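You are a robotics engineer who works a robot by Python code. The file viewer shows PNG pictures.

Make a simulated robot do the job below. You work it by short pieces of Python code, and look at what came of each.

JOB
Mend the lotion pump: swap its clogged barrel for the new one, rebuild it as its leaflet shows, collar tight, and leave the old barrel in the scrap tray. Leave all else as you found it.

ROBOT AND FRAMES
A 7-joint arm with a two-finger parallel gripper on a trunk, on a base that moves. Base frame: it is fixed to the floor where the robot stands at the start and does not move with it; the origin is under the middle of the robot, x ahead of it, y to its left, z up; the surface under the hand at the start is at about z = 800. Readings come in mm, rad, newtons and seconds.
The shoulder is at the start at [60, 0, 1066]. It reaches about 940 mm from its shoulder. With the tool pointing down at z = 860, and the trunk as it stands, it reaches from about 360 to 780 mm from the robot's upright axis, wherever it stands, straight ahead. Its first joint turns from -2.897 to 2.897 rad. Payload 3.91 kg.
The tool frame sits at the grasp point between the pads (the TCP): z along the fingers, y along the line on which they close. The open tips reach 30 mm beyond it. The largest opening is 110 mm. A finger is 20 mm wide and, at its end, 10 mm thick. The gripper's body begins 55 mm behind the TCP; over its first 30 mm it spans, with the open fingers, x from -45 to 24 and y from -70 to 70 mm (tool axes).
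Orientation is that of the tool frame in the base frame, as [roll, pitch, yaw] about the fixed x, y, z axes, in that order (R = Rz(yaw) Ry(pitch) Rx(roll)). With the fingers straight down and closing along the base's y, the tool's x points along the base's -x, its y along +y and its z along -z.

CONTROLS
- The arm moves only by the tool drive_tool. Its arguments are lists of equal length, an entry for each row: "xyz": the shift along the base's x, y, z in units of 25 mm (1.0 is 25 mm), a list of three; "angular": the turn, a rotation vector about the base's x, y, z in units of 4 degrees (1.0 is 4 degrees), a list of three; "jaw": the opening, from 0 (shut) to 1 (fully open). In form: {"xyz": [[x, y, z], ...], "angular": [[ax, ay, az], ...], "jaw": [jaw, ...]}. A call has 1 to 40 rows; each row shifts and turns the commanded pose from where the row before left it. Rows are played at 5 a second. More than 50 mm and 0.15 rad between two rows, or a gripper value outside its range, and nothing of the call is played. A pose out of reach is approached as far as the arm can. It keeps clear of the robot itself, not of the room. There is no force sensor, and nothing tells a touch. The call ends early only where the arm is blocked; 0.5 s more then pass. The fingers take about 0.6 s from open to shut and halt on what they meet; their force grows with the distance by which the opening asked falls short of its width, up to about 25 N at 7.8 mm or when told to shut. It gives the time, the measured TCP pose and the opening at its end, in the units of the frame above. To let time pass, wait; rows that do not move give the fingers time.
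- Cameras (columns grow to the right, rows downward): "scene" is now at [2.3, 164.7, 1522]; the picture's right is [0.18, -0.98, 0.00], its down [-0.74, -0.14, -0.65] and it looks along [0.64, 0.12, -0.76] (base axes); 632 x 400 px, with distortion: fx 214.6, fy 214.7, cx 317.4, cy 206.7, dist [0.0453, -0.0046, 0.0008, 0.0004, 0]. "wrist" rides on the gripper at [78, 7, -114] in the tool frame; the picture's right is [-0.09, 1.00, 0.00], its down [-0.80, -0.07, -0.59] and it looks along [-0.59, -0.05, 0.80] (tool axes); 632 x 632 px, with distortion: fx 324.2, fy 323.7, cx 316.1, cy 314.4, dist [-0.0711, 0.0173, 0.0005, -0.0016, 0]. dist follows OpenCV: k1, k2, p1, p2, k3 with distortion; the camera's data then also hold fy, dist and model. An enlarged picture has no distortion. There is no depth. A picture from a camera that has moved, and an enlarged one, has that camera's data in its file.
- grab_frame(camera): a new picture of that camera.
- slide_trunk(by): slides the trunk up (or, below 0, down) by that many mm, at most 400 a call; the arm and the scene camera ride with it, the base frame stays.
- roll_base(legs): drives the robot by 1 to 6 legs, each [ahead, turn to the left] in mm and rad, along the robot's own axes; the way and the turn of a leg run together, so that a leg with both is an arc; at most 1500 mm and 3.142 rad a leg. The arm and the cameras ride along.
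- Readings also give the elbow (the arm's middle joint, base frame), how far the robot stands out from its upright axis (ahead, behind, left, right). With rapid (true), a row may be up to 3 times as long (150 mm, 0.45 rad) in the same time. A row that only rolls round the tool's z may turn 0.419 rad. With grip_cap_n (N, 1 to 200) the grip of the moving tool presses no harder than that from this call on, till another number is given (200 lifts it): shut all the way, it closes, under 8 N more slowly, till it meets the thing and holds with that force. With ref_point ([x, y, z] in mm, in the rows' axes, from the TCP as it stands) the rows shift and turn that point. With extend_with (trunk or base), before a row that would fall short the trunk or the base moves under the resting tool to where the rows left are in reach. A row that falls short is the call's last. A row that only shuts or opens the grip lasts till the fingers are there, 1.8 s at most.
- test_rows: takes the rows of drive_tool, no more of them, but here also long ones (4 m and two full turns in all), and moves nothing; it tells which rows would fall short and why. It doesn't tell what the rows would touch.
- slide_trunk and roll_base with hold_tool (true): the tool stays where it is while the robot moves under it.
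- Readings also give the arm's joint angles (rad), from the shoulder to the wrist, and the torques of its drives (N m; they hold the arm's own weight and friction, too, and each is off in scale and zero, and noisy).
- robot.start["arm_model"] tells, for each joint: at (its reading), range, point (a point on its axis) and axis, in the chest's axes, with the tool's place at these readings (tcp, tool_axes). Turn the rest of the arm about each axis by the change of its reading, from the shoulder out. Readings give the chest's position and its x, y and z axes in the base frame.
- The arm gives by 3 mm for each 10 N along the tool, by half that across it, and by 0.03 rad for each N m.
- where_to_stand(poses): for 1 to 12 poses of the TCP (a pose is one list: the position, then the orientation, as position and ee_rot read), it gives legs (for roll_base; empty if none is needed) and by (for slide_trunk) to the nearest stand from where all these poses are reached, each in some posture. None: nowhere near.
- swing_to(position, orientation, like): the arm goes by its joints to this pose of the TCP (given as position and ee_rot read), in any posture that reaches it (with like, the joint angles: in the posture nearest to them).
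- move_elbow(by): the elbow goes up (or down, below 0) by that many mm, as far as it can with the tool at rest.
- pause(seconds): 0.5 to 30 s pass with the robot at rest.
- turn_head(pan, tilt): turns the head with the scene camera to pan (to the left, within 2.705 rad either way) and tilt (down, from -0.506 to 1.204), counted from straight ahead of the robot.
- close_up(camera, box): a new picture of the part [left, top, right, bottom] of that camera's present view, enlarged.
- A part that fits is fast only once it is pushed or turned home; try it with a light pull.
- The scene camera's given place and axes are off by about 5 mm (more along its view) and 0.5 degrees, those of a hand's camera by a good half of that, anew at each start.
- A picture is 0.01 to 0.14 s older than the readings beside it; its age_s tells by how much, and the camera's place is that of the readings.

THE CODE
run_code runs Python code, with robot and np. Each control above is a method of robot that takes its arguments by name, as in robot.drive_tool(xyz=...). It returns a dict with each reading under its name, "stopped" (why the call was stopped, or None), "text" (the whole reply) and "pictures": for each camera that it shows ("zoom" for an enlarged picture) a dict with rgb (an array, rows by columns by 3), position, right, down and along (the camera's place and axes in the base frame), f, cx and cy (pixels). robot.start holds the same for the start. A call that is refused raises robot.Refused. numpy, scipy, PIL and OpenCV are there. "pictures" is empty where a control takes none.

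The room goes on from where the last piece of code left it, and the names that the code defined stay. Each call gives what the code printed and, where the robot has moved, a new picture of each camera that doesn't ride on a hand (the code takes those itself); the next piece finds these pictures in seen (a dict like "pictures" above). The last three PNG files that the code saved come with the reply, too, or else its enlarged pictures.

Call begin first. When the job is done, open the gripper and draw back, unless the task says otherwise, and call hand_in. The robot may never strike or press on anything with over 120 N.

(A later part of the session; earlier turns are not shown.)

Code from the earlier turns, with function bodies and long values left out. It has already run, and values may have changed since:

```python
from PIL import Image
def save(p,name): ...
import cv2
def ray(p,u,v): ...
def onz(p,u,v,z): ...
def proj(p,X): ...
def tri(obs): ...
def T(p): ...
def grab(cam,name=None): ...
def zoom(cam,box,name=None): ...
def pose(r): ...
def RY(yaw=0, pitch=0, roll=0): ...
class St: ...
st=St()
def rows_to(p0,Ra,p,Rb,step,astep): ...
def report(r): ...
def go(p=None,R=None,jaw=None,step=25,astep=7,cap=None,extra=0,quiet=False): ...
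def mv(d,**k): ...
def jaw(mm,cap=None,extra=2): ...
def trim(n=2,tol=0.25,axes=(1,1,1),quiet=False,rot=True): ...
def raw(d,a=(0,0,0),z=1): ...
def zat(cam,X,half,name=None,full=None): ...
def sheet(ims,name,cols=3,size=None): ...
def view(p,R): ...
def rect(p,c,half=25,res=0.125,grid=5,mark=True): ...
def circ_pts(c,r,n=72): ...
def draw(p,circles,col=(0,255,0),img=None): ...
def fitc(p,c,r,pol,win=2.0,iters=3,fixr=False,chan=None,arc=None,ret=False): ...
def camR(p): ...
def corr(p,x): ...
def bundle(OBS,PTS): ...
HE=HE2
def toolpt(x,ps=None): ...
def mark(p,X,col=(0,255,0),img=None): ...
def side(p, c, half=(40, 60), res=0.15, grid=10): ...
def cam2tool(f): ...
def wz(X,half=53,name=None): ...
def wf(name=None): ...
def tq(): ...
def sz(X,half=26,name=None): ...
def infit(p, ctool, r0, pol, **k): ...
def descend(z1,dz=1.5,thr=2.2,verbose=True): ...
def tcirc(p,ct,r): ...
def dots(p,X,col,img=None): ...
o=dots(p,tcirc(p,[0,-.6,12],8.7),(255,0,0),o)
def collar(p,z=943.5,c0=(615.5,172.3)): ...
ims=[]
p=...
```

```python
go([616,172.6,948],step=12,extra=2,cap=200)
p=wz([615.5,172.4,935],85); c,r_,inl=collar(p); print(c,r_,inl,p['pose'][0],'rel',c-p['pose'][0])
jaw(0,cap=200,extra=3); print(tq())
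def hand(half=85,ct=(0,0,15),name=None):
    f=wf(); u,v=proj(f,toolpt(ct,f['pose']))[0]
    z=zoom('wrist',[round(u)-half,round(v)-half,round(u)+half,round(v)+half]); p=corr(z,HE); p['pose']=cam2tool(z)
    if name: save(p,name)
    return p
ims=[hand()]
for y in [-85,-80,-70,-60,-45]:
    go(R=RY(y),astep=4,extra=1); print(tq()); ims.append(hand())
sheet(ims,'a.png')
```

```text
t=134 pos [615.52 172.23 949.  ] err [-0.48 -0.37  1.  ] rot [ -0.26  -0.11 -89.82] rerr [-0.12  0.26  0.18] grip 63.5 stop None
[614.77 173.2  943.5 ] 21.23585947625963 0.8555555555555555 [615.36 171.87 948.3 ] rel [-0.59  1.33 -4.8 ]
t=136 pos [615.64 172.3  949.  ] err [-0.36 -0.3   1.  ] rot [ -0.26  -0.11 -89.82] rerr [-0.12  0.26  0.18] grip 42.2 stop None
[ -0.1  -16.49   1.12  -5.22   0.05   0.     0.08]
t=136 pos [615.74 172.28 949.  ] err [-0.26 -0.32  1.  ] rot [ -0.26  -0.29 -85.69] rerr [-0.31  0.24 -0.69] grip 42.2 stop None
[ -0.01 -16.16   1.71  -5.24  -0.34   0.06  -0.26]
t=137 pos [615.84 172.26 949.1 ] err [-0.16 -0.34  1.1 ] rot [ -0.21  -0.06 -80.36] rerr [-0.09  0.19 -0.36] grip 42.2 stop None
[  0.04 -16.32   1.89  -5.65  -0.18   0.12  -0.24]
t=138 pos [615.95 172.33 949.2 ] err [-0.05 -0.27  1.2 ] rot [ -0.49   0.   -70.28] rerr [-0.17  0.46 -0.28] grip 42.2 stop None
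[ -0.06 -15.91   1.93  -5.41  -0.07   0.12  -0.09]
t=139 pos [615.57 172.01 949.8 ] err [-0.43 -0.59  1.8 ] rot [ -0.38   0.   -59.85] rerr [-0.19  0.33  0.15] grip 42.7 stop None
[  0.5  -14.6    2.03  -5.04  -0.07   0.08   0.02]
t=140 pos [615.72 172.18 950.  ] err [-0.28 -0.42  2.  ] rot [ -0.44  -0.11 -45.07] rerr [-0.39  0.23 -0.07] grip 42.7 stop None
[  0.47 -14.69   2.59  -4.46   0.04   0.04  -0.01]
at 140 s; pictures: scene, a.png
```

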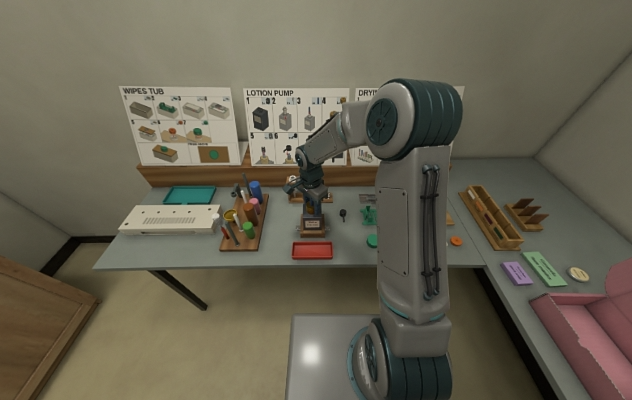

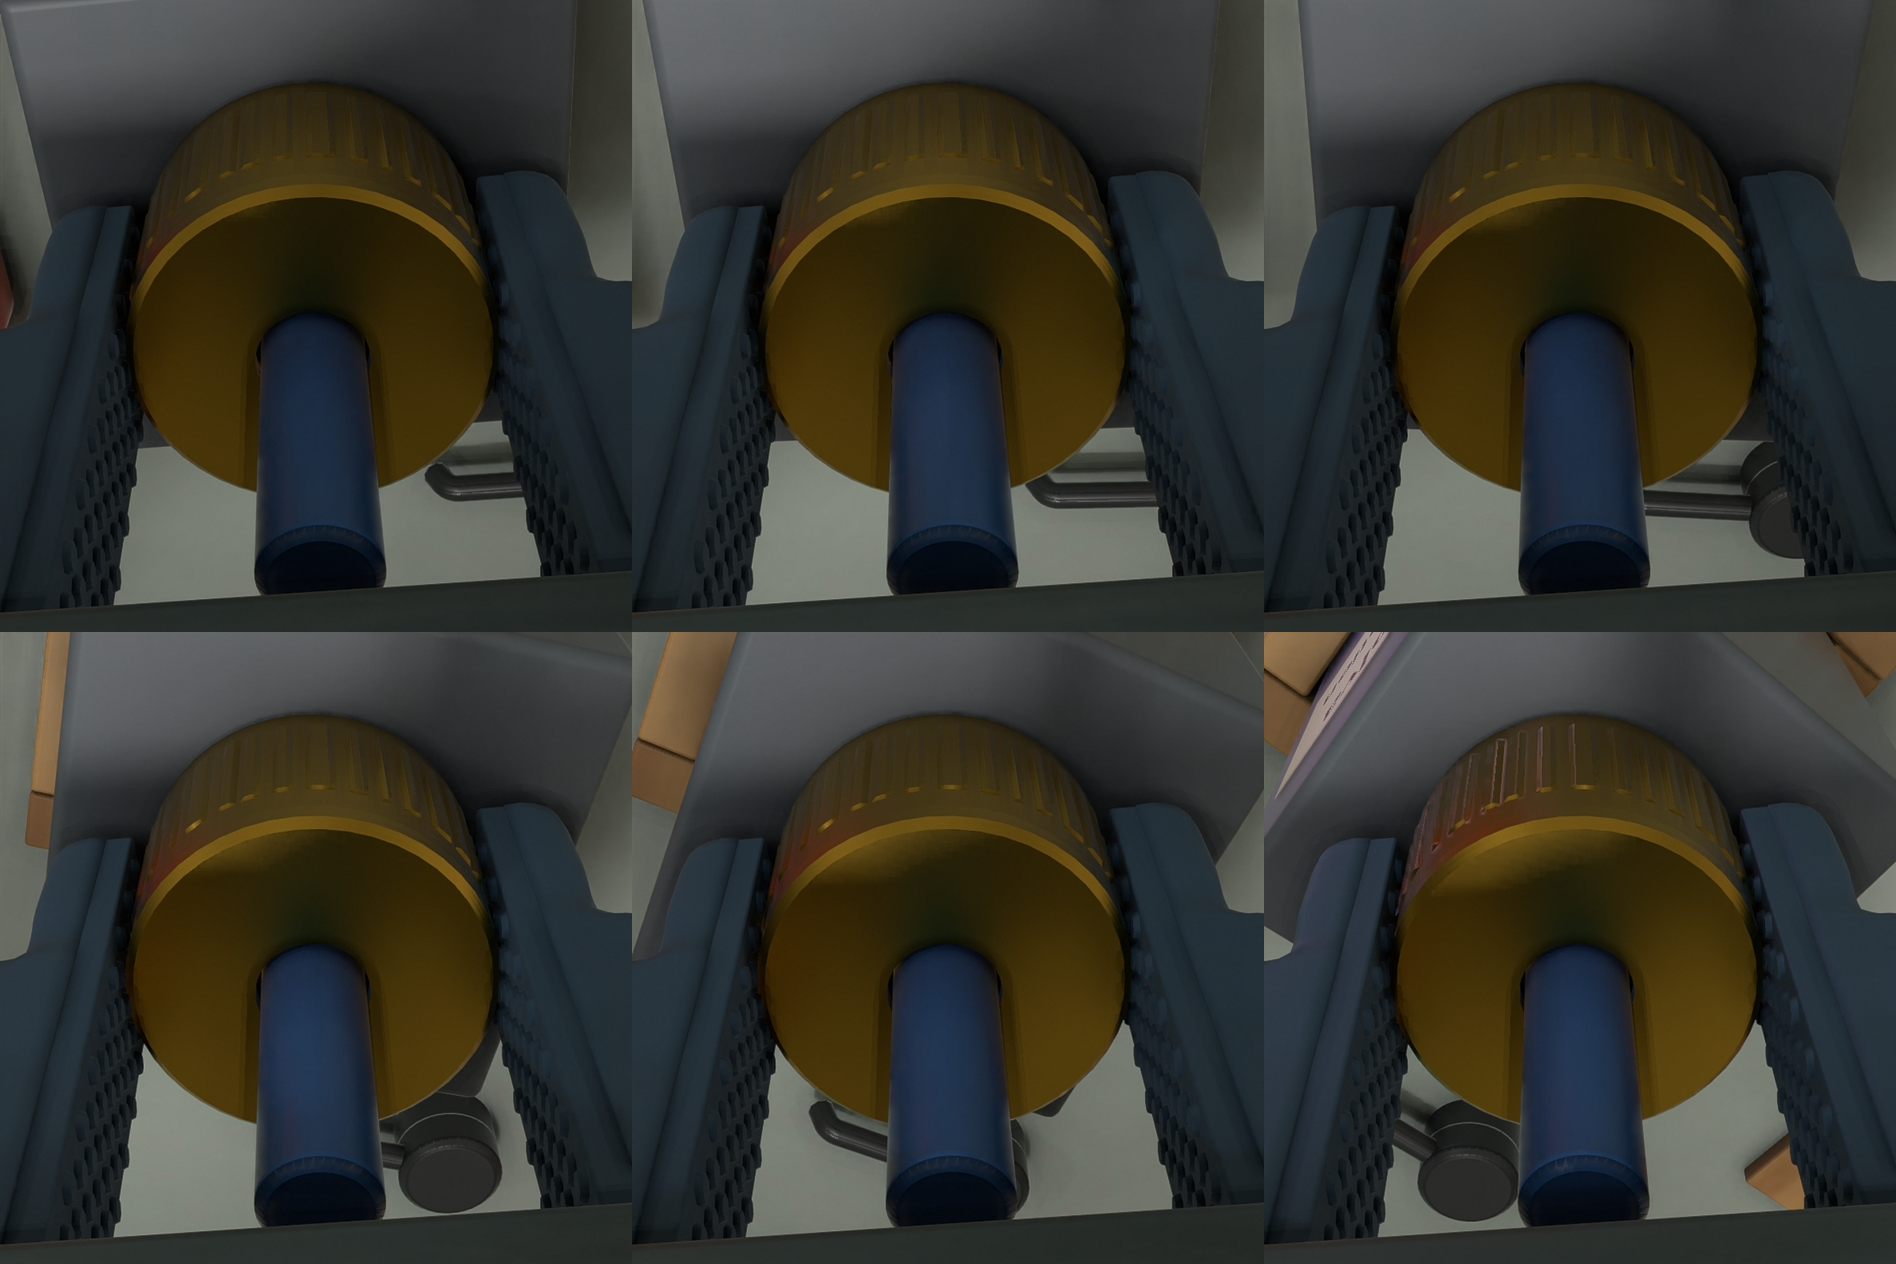

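```python
ims=[]
mv([0,0,1],quiet=True)
for y in [0,45,90,135,180]:
    go(st.p+[0,0,0.5],R=RY(y),astep=7,extra=1); print(tq(),st.r['joint angles'][6]); ims.append(hand())
sheet(ims,'a.png',size=500)
sz([615,172,935],26,'b.png')
```

```text
t=142 pos [616.41 172.54 950.5 ] err [ 0.41 -0.06  1.  ] rot [-0.32 -0.29  0.09] rerr [-0.32 -0.29  0.09] grip 42.7 stop None
[  1.89 -14.9    2.62  -3.33  -0.11   0.82   0.  ] 0.737
t=144 pos [616.61 172.5  950.9 ] err [ 0.61 -0.1   0.9 ] rot [-0.03 -0.17 45.35] rerr [ 0.1  -0.15  0.35] grip 42.7 stop None
[  2.35 -15.09   3.04  -3.96  -0.47   0.7    0.11] 0.065
t=146 pos [616.15 173.21 950.  ] err [ 0.15  0.61 -0.5 ] rot [-0.32 -0.17 90.45] rerr [ 0.17 -0.32  0.45] grip 42.7 stop None
[  1.61 -15.59   4.32  -4.31  -0.4    0.63   0.06] -0.602
t=147 pos [615.6  173.03 950.4 ] err [-0.4   0.43 -0.6 ] rot [ -0.38   0.06 135.25] rerr [ 0.23 -0.31  0.25] grip 42.7 stop None
[  1.2  -16.62   5.69  -4.53  -0.31   0.82   0.  ] -1.283
t=149 pos [615.78 172.48 951.1 ] err [-0.22 -0.12 -0.4 ] rot [  -0.44   -0.23 -179.66] rerr [0.43 0.23 0.34] grip 42.7 stop None
[  1.74 -17.25   7.81  -5.18  -0.69   0.46   0.03] -1.997
at 149 s; pictures: scene, a.png, b.png
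```

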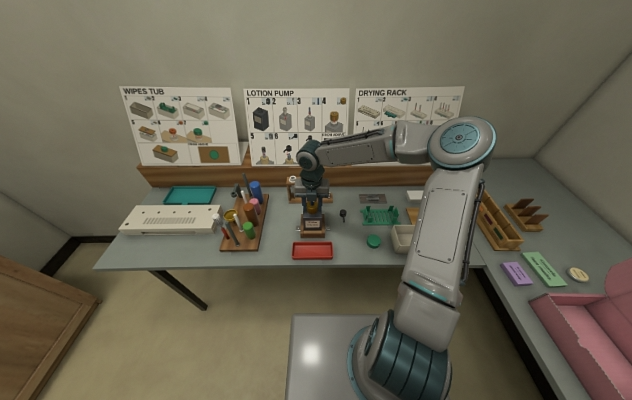

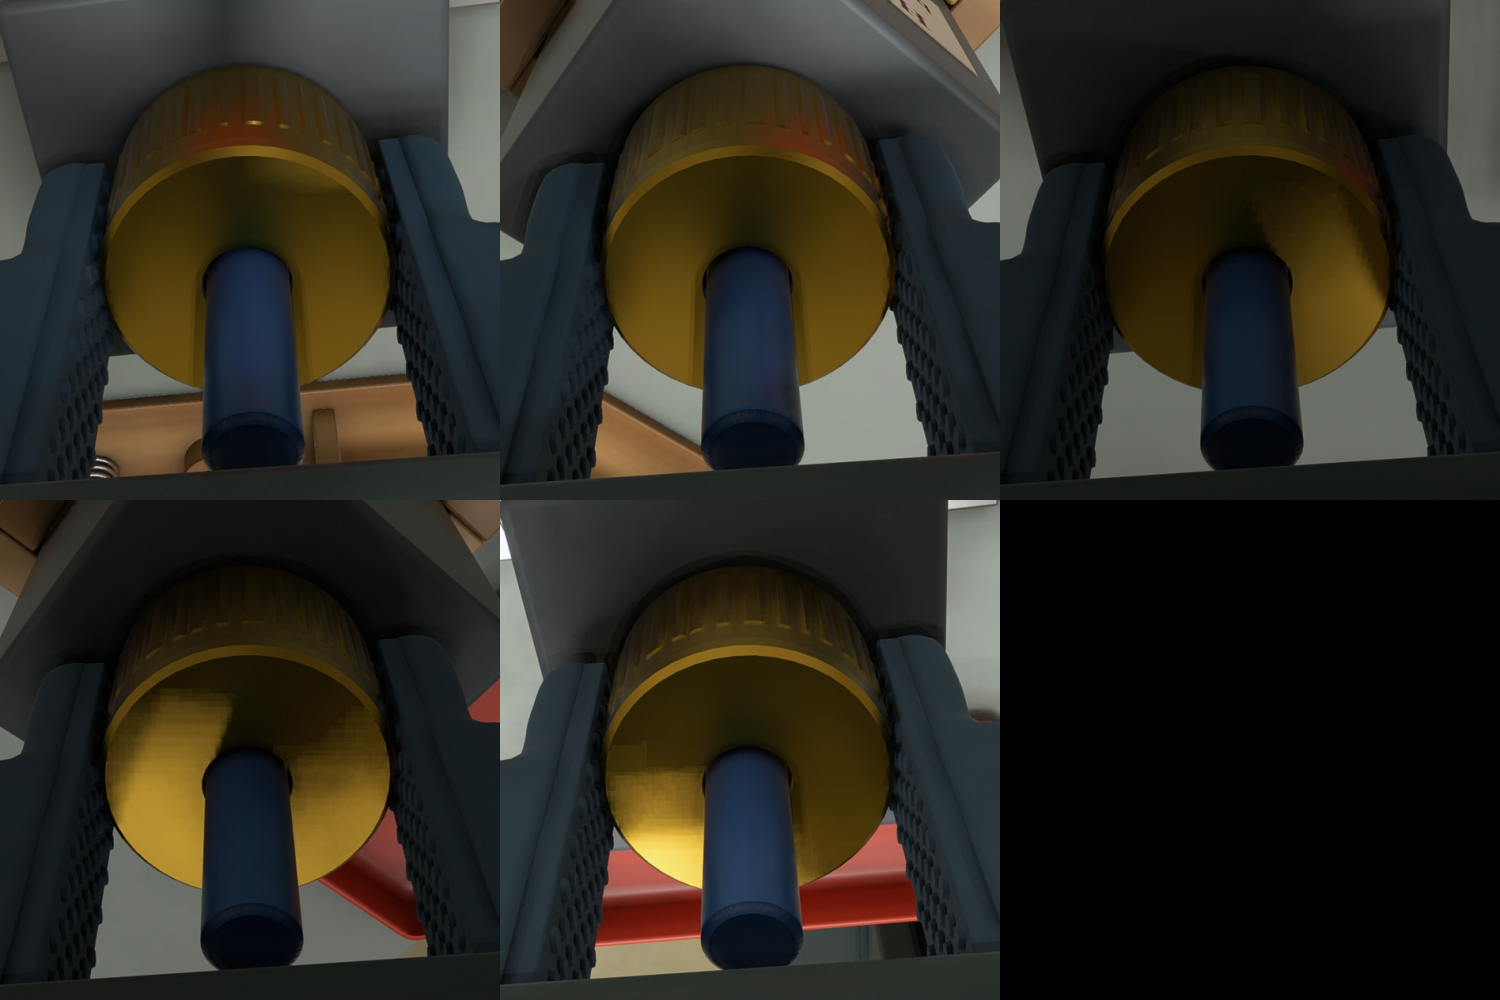

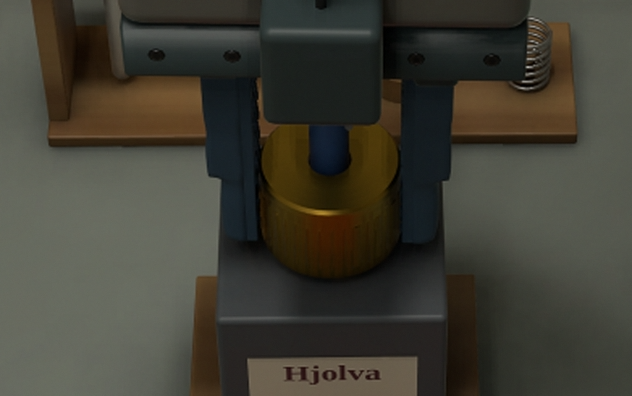

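```python
print(st.r['elbow'])
a=hand(); s0=sz([615,172,915],30)
mv([0,0,2.5],extra=2); print(tq())
b=hand(); s1=sz([615,172,915],30)
print(a['pose'][0],b['pose'][0])
mv([0,0,-2.5],extra=2); print(tq())
sheet([a,b],'a.png',cols=2); sheet([s0,s1],'b.png',cols=2)
```

```text
[469.8, -11.0, 1282.4]
t=150 pos [616.33 172.66 953.4 ] err [ 0.33  0.06 -0.6 ] rot [  -0.44   -0.29 -179.77] rerr [0.43 0.29 0.23] grip 42.7 stop None
[  0.26 -18.83   9.77  -5.69  -0.16   0.16   0.08]
[614.94 171.02 951.93] [616.26 170.7  951.65]
t=150 pos [615.95 172.33 951.1 ] err [-0.05 -0.27 -0.4 ] rot [  -0.03   -0.17 -179.89] rerr [0.03 0.17 0.11] grip 42.7 stop None
[  0.76 -18.6    8.64  -4.89  -0.41  -0.02   0.15]
at 151 s; pictures: scene, a.png, b.png
```

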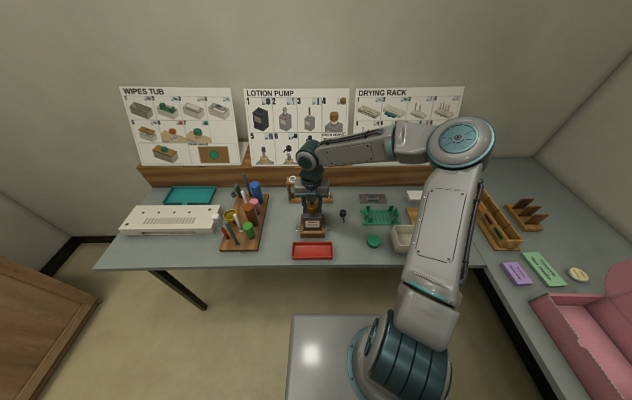

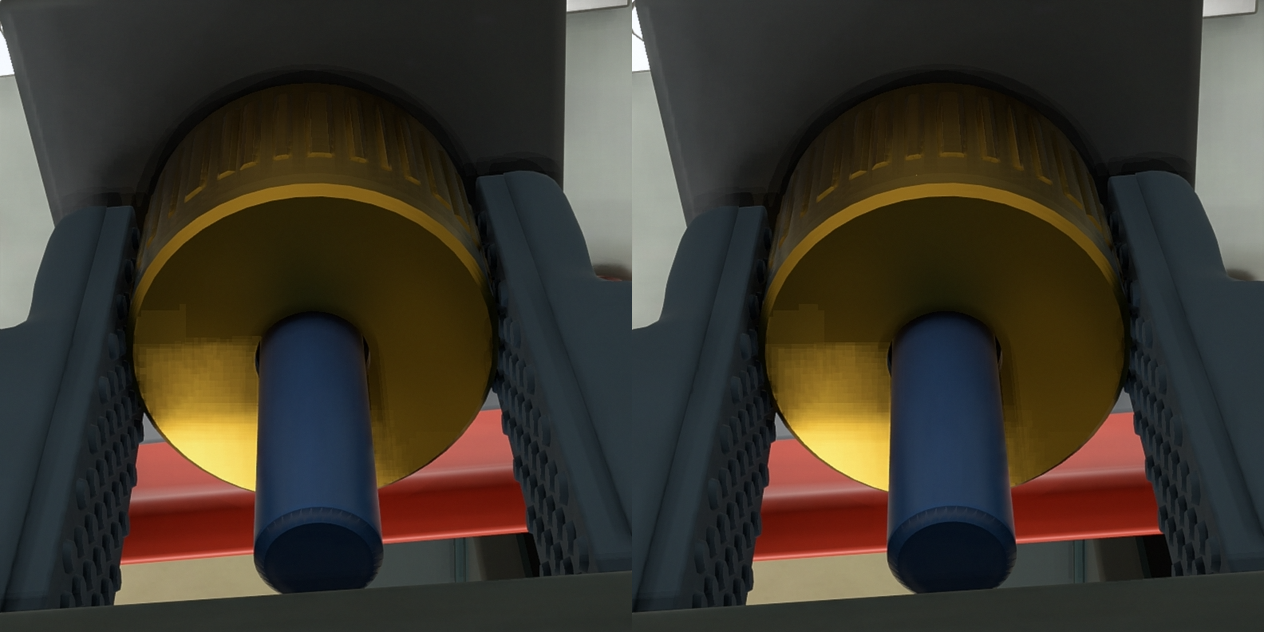

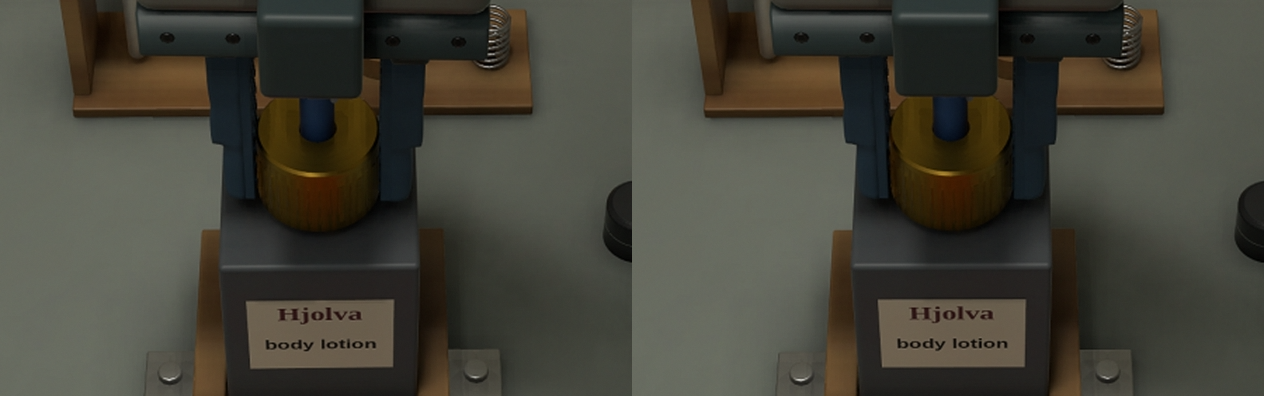

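```python
turned=270
def spin(y0,y1,dz=0,astep=7.5,quiet=False):
    n=int(np.ceil(abs(y1-y0)/astep)); da=(y1-y0)/n
    X=[[0,0,dz/n/25]]*n+[[0,0,0]]; A=[[0,0,da/4]]*n+[[0,0,0]]
    for i in range(0,len(X),40):
        st.r=robot.drive_tool(xyz=X[i:i+40],angular=A[i:i+40],jaw=[st.jaw]*len(X[i:i+40]))
        if st.r['stopped']:
            print(st.r['text']); raise RuntimeError('stopped')
    st.p=st.p+[0,0,dz]; st.R=RY(y1)
    if not quiet: report(st.r)
jaw(62,extra=3)
spin(180,-90); print(st.r['elbow'],st.r['joint angles'])
p=wz([615.5,172.4,935],85); c,r_,inl=collar(p,z=945.7); print(c,r_,inl,p['pose'][0],'rel',c-p['pose'][0])
Image.fromarray(draw(p,[(c,r_)])).save('a.png')
```

```text
t=152 pos [616.1  171.17 952.  ] err [ 0.1  -1.43  0.5 ] rot [  -0.03   -0.17 -179.89] rerr [0.03 0.17 0.11] grip 62.2 stop None
t=160 pos [616.66 174.12 952.9 ] err [0.66 1.52 1.4 ] rot [ -0.26  -0.11 -90.1 ] rerr [-0.11  0.26 -0.1 ] grip 62.2 stop None
[354.0, 128.4, 1380.9] [-0.176, 0.517, 0.236, 1.857, -0.162, 0.792, 2.072]
[614.68 171.72 945.7 ] 21.2298626253509 0.7888888888888889 [615.53 171.62 952.43] rel [-0.85  0.1  -6.73]
at 159 s; pictures: scene, a.png
```

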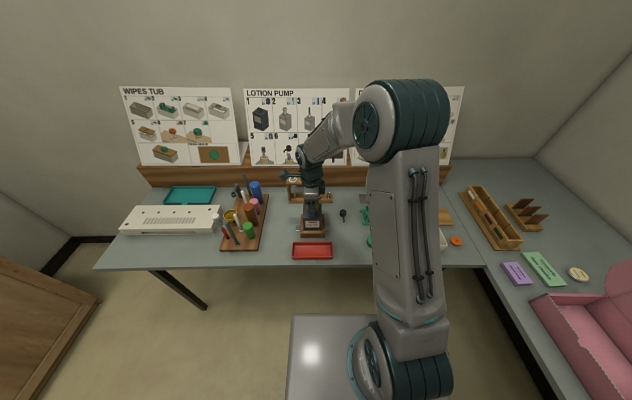

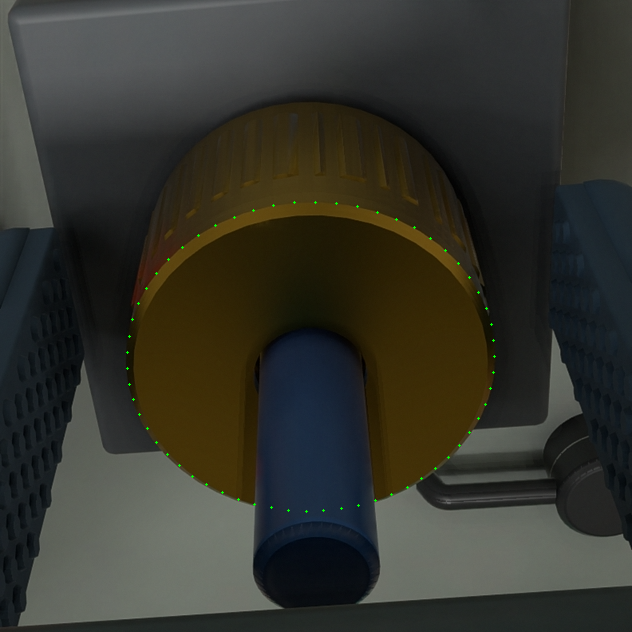

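```python
mv([-0.2,-0.3,0],quiet=True)
jaw(0,extra=3)
ims=[hand()]
for y in [0,90,180]:
    spin(y-90,y,dz=0.8); print(tq()); turned+=90
    mv([0,0,2],extra=1); print(tq()); ims.append(hand()); mv([0,0,-2],quiet=True)
sheet(ims,'a.png',cols=4,size=480)
sz([615,172,915],30,'b.png')
```

```text
t=161 pos [616.23 174.02 952.9 ] err [0.43 1.72 1.4 ] rot [ -0.26  -0.11 -90.05] rerr [-0.11  0.26 -0.05] grip 42.4 stop None
t=164 pos [617.1  171.97 954.6 ] err [ 1.3  -0.33  2.3 ] rot [-0.32 -0.11  0.38] rerr [-0.32 -0.12  0.38] grip 42.4 stop None
[  2.36 -15.65   1.9   -4.65  -0.51   0.54   0.07]
t=164 pos [616.98 171.9  954.7 ] err [ 1.18 -0.4   0.4 ] rot [-0.32 -0.23  0.49] rerr [-0.32 -0.23  0.49] grip 42.4 stop None
[  0.74 -17.33   2.89  -4.87   0.01   0.58   0.05]
t=167 pos [616.47 171.91 954.3 ] err [ 0.67 -0.39  1.2 ] rot [-0.32  0.   90.16] rerr [ 0.   -0.32  0.16] grip 42.4 stop None
[  0.46 -16.22   5.64  -5.18  -0.14   0.1    0.05]
t=168 pos [616.57 171.89 954.3 ] err [ 0.77 -0.41 -0.8 ] rot [-0.32  0.   90.16] rerr [ 0.   -0.32  0.16] grip 42.4 stop None
[  0.1  -17.38   6.16  -5.58  -0.11  -0.11   0.17]
t=171 pos [616.33 171.74 955.1 ] err [ 0.53 -0.56  1.2 ] rot [  -0.32    0.06 -179.66] rerr [ 0.32 -0.06  0.34] grip 42.4 stop None
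[  1.32 -17.09   7.81  -4.11  -0.44   0.34   0.1 ]
t=172 pos [616.67 171.87 955.2 ] err [ 0.87 -0.43 -0.7 ] rot [  -0.32   -0.06 -179.66] rerr [0.32 0.06 0.34] grip 42.4 stop None
[  0.78 -18.46   9.27  -5.38  -0.25   0.14   0.2 ]
at 172 s; pictures: scene, a.png, b.png
```

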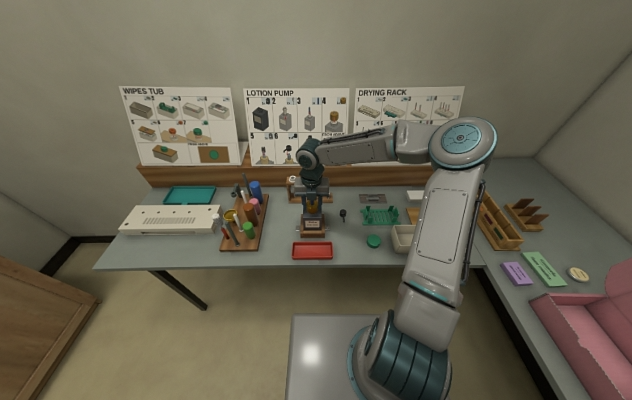

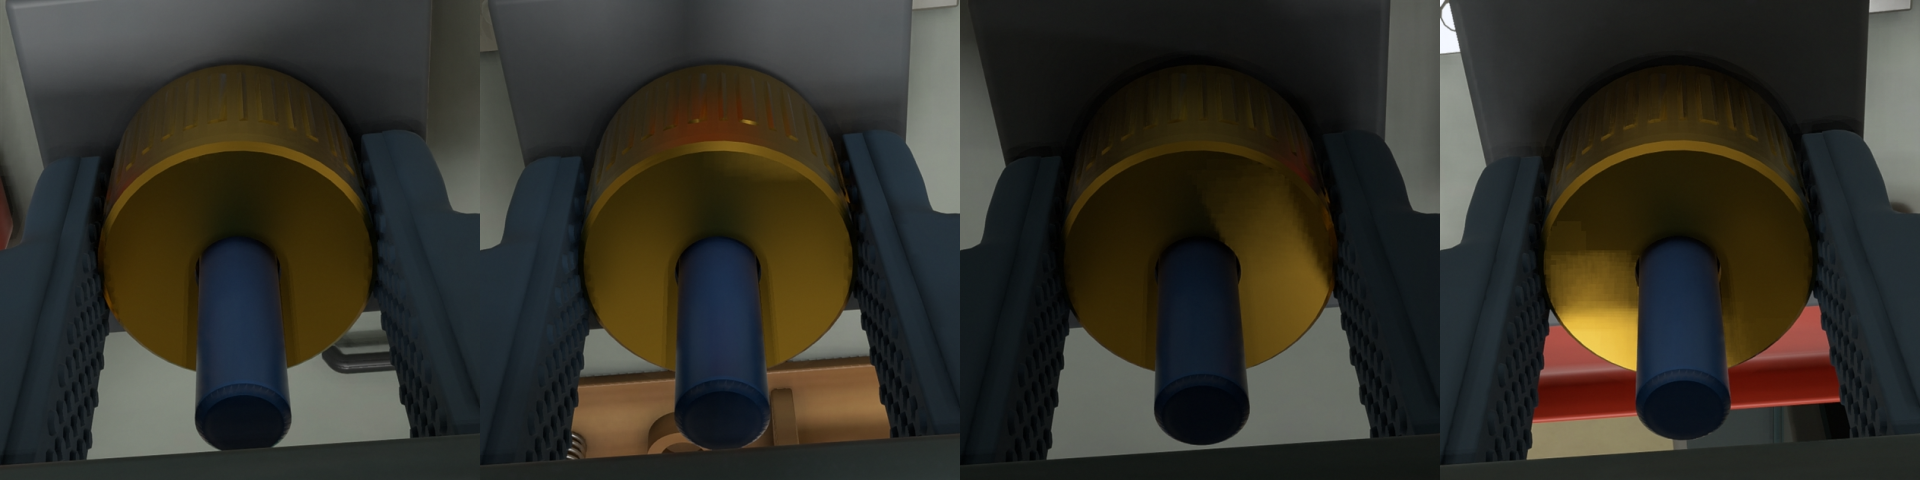

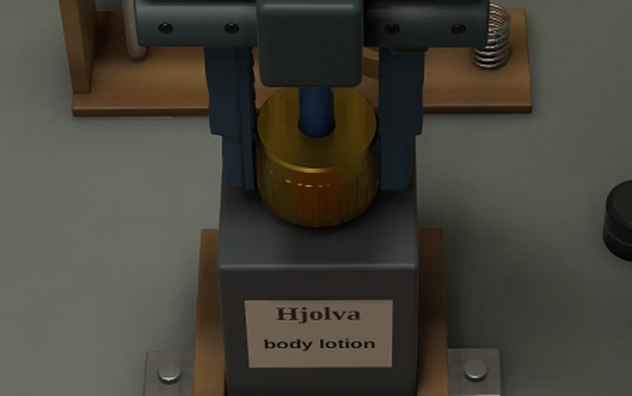

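```python
a=hand(); s0=zoom('scene',[283,196,343,234])
mv([0,0,4.5],step=1.5,extra=2); print(tq())
b=hand(); s1=zoom('scene',[283,196,343,234])
print(a['pose'][0],b['pose'][0])
sheet([a,b],'a.png',cols=2); sheet([s0,s1],'b.png',cols=2)
```

```text
t=173 pos [618.34 172.01 957.3 ] err [ 2.54 -0.29 -1.1 ] rot [  -0.21   -0.11 -179.77] rerr [0.21 0.12 0.23] grip 42.4 stop None
[  0.32 -19.48  10.49  -5.29  -0.2    0.03   0.07]
[615.57 171.96 954.23] [615.65 171.4  955.57]
at 173 s; pictures: scene, a.png, b.png
```

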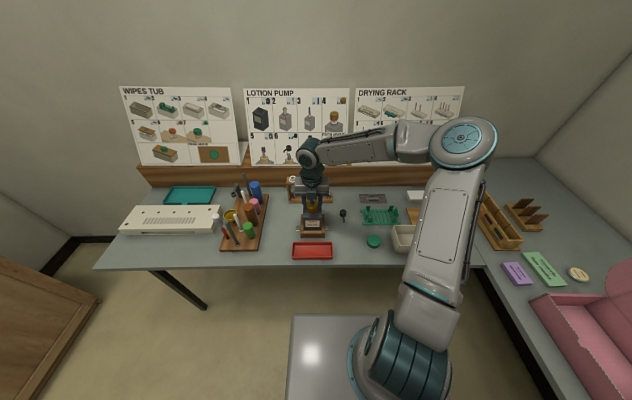

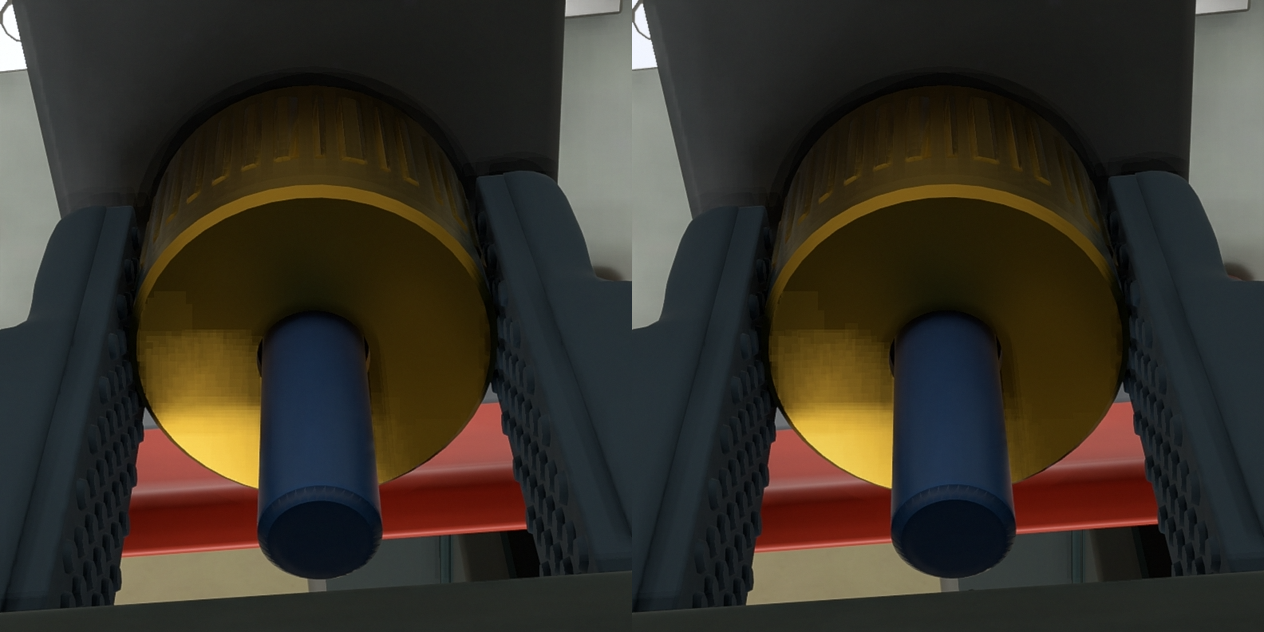

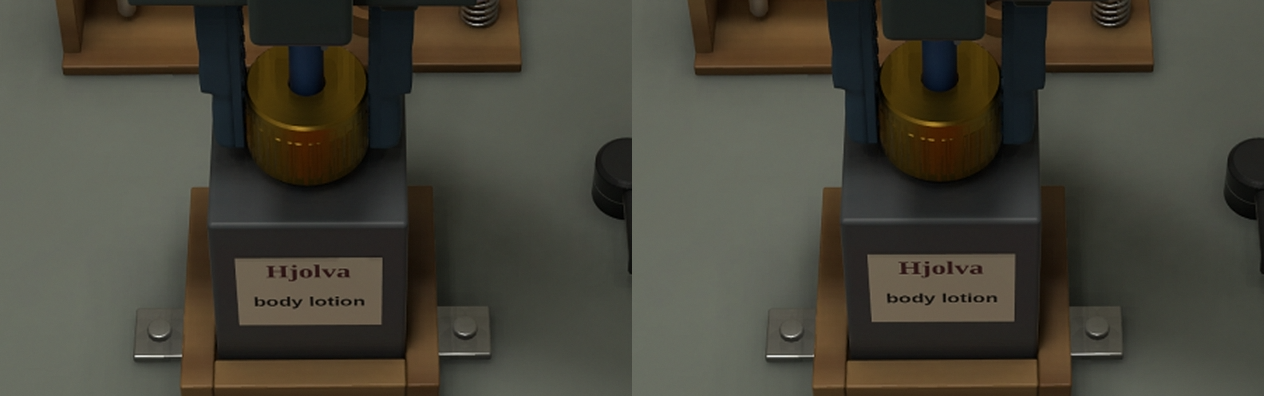

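```python
mv([0,0,-4.5],step=1.5,extra=2)
jaw(62,extra=3)
spin(180,-90)
jaw(0,extra=3)
ims=[hand()]; ss=[zoom('scene',[283,196,343,234])]
for y in [0,90,180]:
    spin(y-90,y,dz=0.8); print(tq()); turned+=90
    mv([0,0,4],step=2,extra=1); print(tq()); ims.append(hand()); ss.append(zoom('scene',[283,196,343,234])); mv([0,0,-4],step=2,quiet=True)
sheet(ims,'a.png',cols=4,size=480); sheet(ss,'b.png',cols=2)
```

```text
t=174 pos [616.53 172.62 955.6 ] err [0.73 0.32 1.7 ] rot [  -0.21    0.17 -179.83] rerr [ 0.21 -0.17  0.17] grip 42.4 stop None
t=175 pos [615.78 172.48 956.6 ] err [-0.02  0.18  2.7 ] rot [  -0.21    0.17 -179.83] rerr [ 0.21 -0.17  0.17] grip 62.2 stop None
t=183 pos [615.26 171.06 956.3 ] err [-0.54 -1.24  2.4 ] rot [ -0.21  -0.34 -90.1 ] rerr [-0.34  0.21 -0.1 ] grip 62.2 stop None
t=184 pos [615.64 170.46 956.1 ] err [-0.16 -1.84  2.2 ] rot [ -0.21  -0.34 -89.99] rerr [-0.34  0.21  0.01] grip 42.2 stop None
t=187 pos [615.71 172.59 955.7 ] err [-0.09  0.29  1.  ] rot [-0.09 -0.29  0.55] rerr [-0.09 -0.29  0.55] grip 42.2 stop None
[  1.11 -16.32   2.83  -5.03  -0.11   0.72  -0.01]
t=188 pos [616.81 172.04 958.1 ] err [ 1.01 -0.26 -0.6 ] rot [-0.03  0.11  0.21] rerr [-0.03  0.11  0.21] grip 42.2 stop None
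[  0.01 -20.69   3.63  -7.53  -0.17   0.3    0.13]
t=191 pos [615.71 173.52 958.1 ] err [-0.09  1.22  2.6 ] rot [-0.15 -0.23 90.16] rerr [ 0.23 -0.15  0.16] grip 42.2 stop None
[  1.55 -15.5    4.45  -4.71  -0.24   0.54   0.1 ]
t=192 pos [615.91 173.06 961.8 ] err [0.11 0.76 2.3 ] rot [-0.21 -0.29 89.93] rerr [ 0.29 -0.21 -0.07] grip 42.2 stop None
[  1.85 -16.87   4.73  -5.05  -0.38   0.46   0.03]
t=196 pos [615.2  172.61 959.3 ] err [-0.6   0.31  3.  ] rot [  -0.38   -0.06 -179.66] rerr [0.38 0.06 0.34] grip 42.2 stop None
[  2.   -15.78   6.71  -3.17  -0.38   0.46   0.03]
t=196 pos [616.4  172.03 964.5 ] err [ 0.6  -0.27  4.2 ] rot [  -0.15    0.   -179.89] rerr [0.15 0.   0.11] grip 42.2 stop None
[  0.46 -16.37   7.6   -3.79   0.06   0.08   0.12]
at 197 s; pictures: scene, a.png, b.png
```

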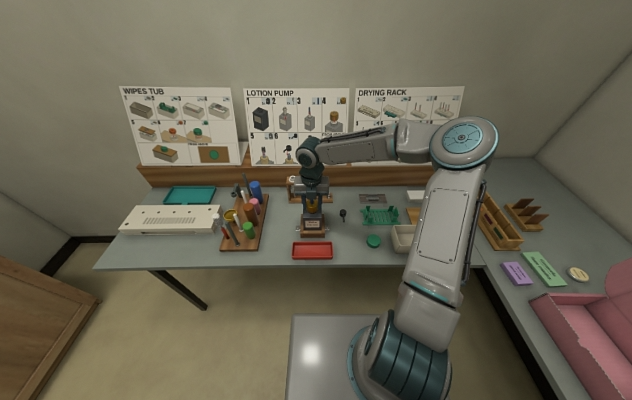

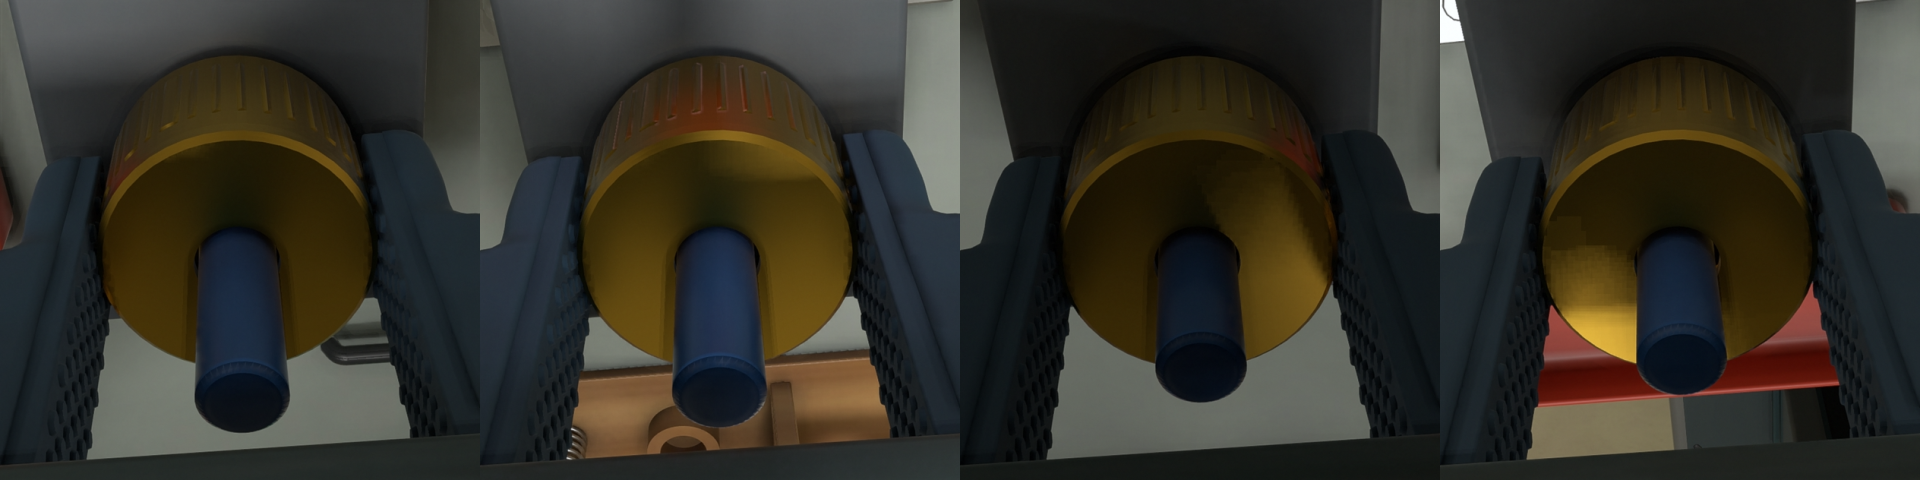

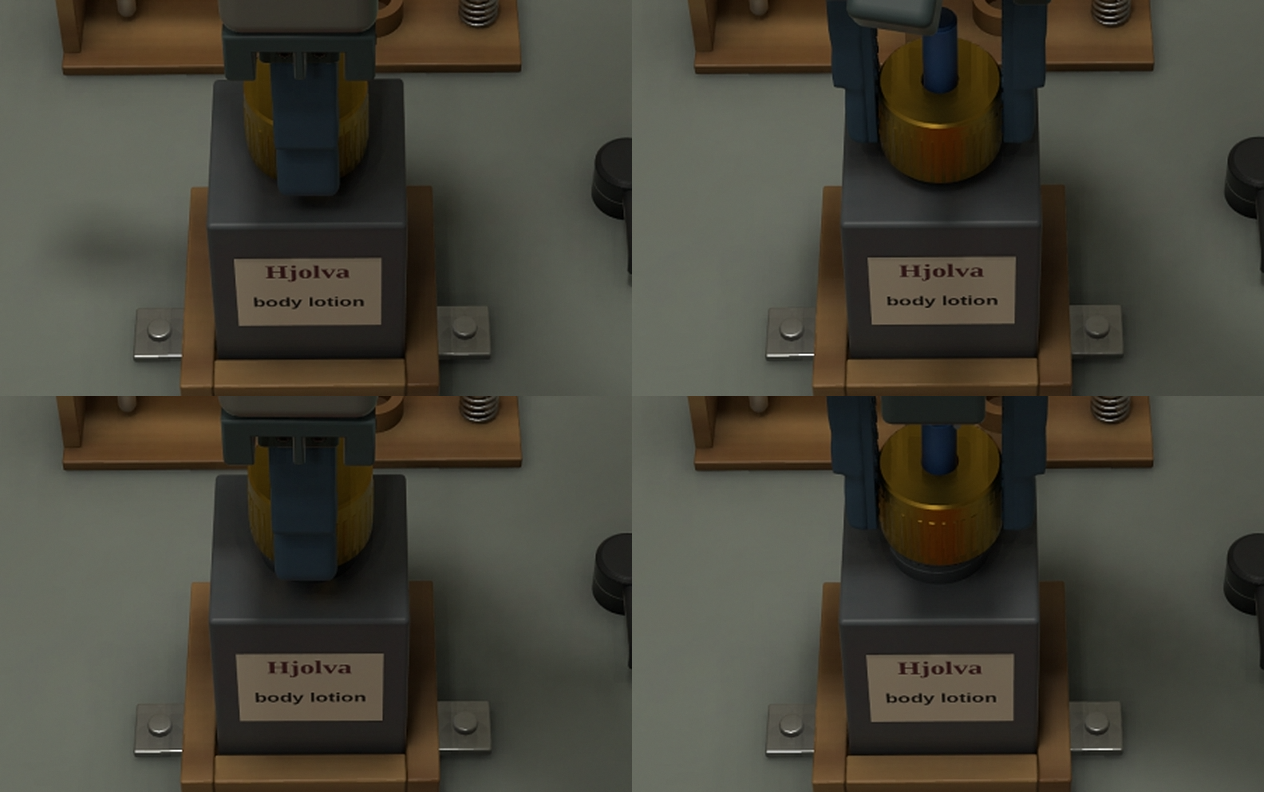

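```python
ims=[];ss=[]
for d in [12,14,16,36]:
    mv([0,0,d],step=3,extra=1); ims.append(hand()); ss.append(zoom('scene',[283,184,343,222]))
sheet(ims,'a.png',cols=4,size=480); sheet(ss,'b.png',cols=2)
```

```text
t=198 pos [616.39 171.52 971.5 ] err [ 0.59 -0.78  3.2 ] rot [  -0.21    0.06 -179.83] rerr [ 0.21 -0.06  0.17] grip 42.2 stop None
t=199 pos [615.88 170.61 986.  ] err [ 0.08 -1.69  3.7 ] rot [  -0.26   -0.06 -179.77] rerr [0.26 0.06 0.23] grip 42.2 stop None
t=201 pos [ 616.33  170.82 1002.3 ] err [ 0.53 -1.48  4.  ] rot [  -0.15    0.11 -179.94] rerr [ 0.15 -0.11  0.06] grip 42.2 stop None
t=204 pos [ 616.25  171.35 1037.8 ] err [ 0.45 -0.95  3.5 ] rot [  -0.15    0.11 -179.94] rerr [ 0.15 -0.11  0.06] grip 42.2 stop None
at 204 s; pictures: scene, a.png, b.png
```

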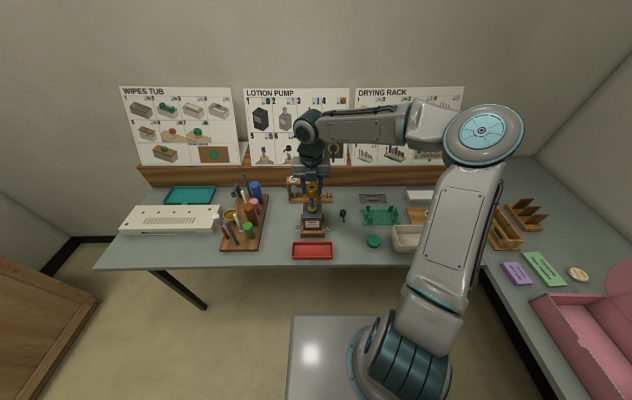

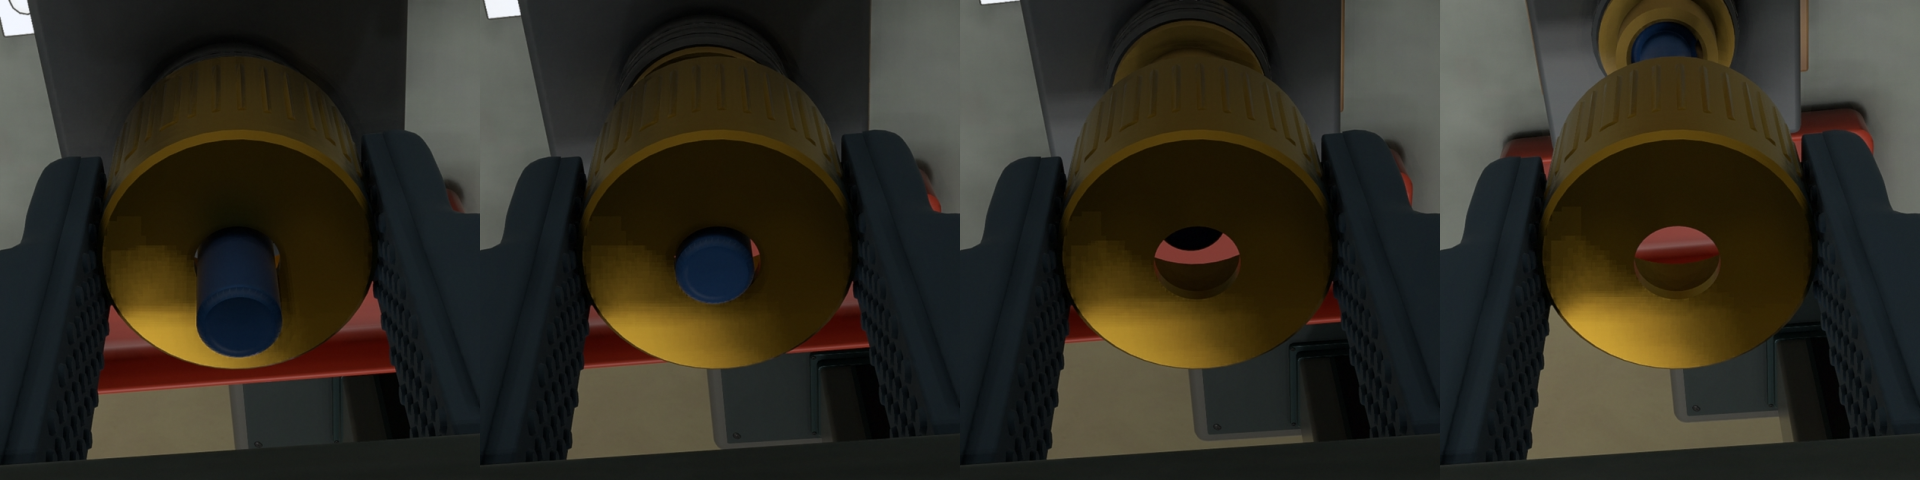

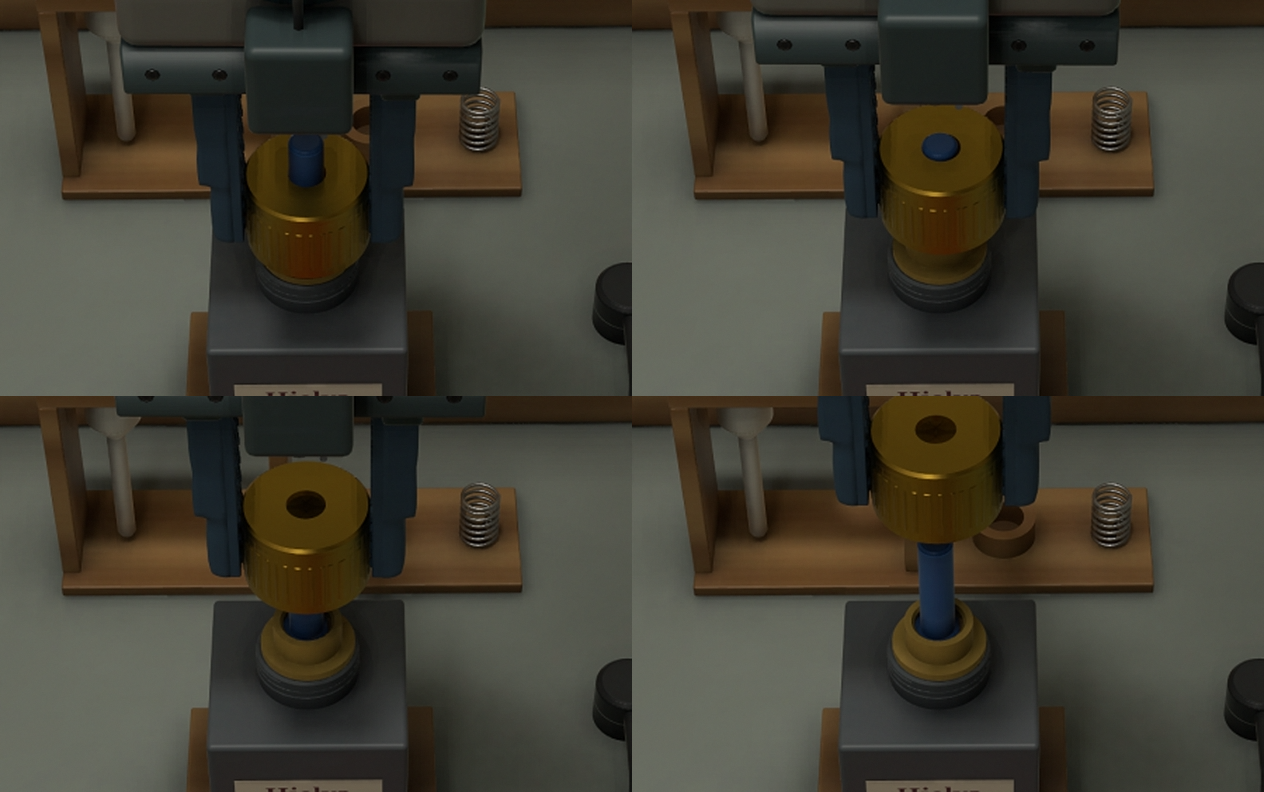

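```python
st.p=st.p+[0.4,-1,3.5]
mv([0,0,10],quiet=True)
spin(180,0)
p=hand(); print('collar in hand',infit(p,[0,-.6,7.5],6.7,1,win=1.5,chan=(1,0.5,-1)))
go([575,45,1040],quiet=True)
go([575,45,848],extra=2); print(tq())
descend(830,dz=1.5,thr=2)
hand(name='a.png')
```

```text
t=210 pos [ 615.14  171.9  1047.3 ] err [-1.06  0.6  -0.5 ] rot [-0.15  0.11 -0.14] rerr [-0.15  0.11 -0.14] grip 42.2 stop None
collar in hand (array([ 0.88, -0.53,  7.5 ]), np.float64(6.716675861460959), np.float64(0.9888888888888889))
t=213 pos [572.17  46.66 849.4 ] err [-2.83  1.66  1.4 ] rot [-0.15  0.   -0.02] rerr [-0.15  0.   -0.02] grip 42.2 stop None
[  0.04 -15.74   2.74  -3.07   0.05   0.     0.12]
cmd z 846.5 err [-1.08  0.76  0.  ] tq [-15.28  -3.02  -0.02]
cmd z 845.0 err [-1.09  1.17  1.1 ] tq [-15.15  -3.44   0.  ]
cmd z 843.5 err [-1.21  0.17  1.4 ] tq [-15.24  -3.24  -0.05]
cmd z 842.0 err [-1.89 -0.09  0.4 ] tq [-15.68  -2.97   0.06]
cmd z 840.5 err [-1.48  0.33  0.2 ] tq [-15.32  -3.08   0.01]
cmd z 839.0 err [-0.09 -0.29 -1.  ] tq [-15.83  -3.04   0.02]
cmd z 837.5 err [-0.04  0.83  0.3 ] tq [-16.2   -2.93   0.1 ]
cmd z 836.0 err [-0.88  0.3   1.  ] tq [-14.99  -2.77  -0.13]
cmd z 834.5 err [-0.88  0.3   2.5 ] tq [-13.83  -1.91   0.05]
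at 219 s; pictures: scene, a.png
```

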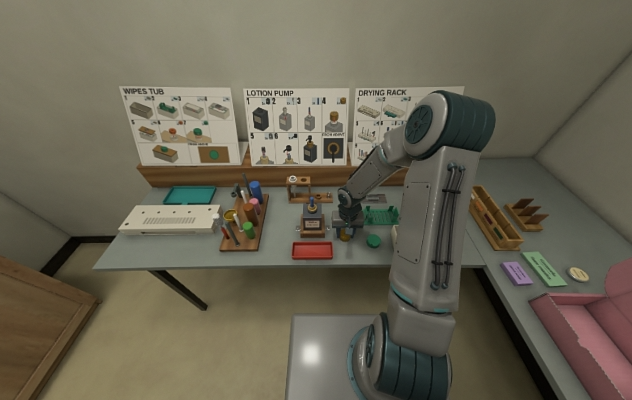

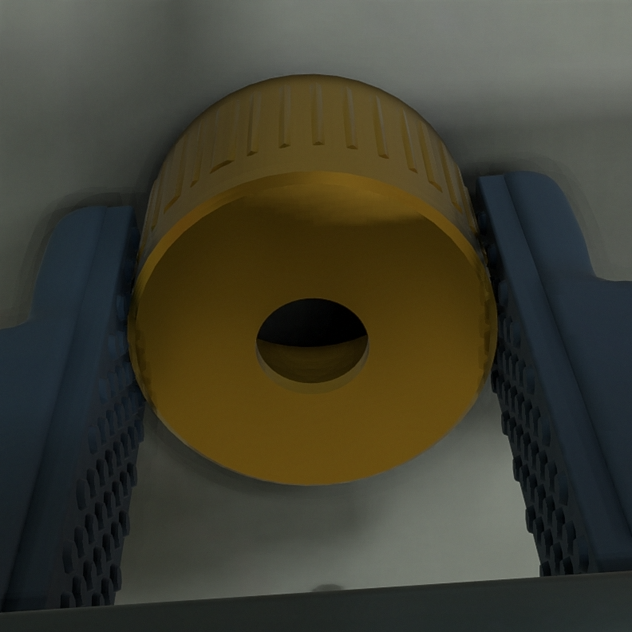

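```python
mv([0,0,2],extra=1); jaw(60,extra=3)
go([575,45,885],step=12,extra=1)
p=wz([575,45,829],70); COLP,r_,inl=fitc(p,[573.5,44.5,829],6.7,1,win=1.5,chan=(1,0.5,-1)); print(COLP,r_,inl)
go([600,55,1000],quiet=True)
go([620,80,1000],RY(90,45),jaw=110/110,extra=2)
sv3=wz([615,173,945],100)
Image.fromarray(side(sv3,[615.5,172.0,945],half=(45,50),res=.11)).save('a.png')
```

```text
t=219 pos [575.   45.1 836.8] err [0.  0.1 0.3] rot [-0.15  0.11 -0.02] rerr [-0.15  0.11 -0.02] grip 42.2 stop None
t=220 pos [575.02  45.2  836.8 ] err [0.02 0.2  0.3 ] rot [-0.15  0.11 -0.02] rerr [-0.15  0.11 -0.02] grip 60.4 stop None
t=222 pos [573.91  45.25 884.  ] err [-1.09  0.25 -1.  ] rot [-0.15  0.11 -0.02] rerr [-0.15  0.11 -0.02] grip 60.4 stop None
[573.77  43.48 829.  ] 6.091903505773492 0.7555555555555555
t=226 pos [618.6   80.14 999.8 ] err [-1.4   0.14 -0.2 ] rot [ -0.32 -45.26  90.22] rerr [ 0.26 -0.23 -0.01] grip 109.5 stop None
at 227 s; pictures: scene, a.png
```

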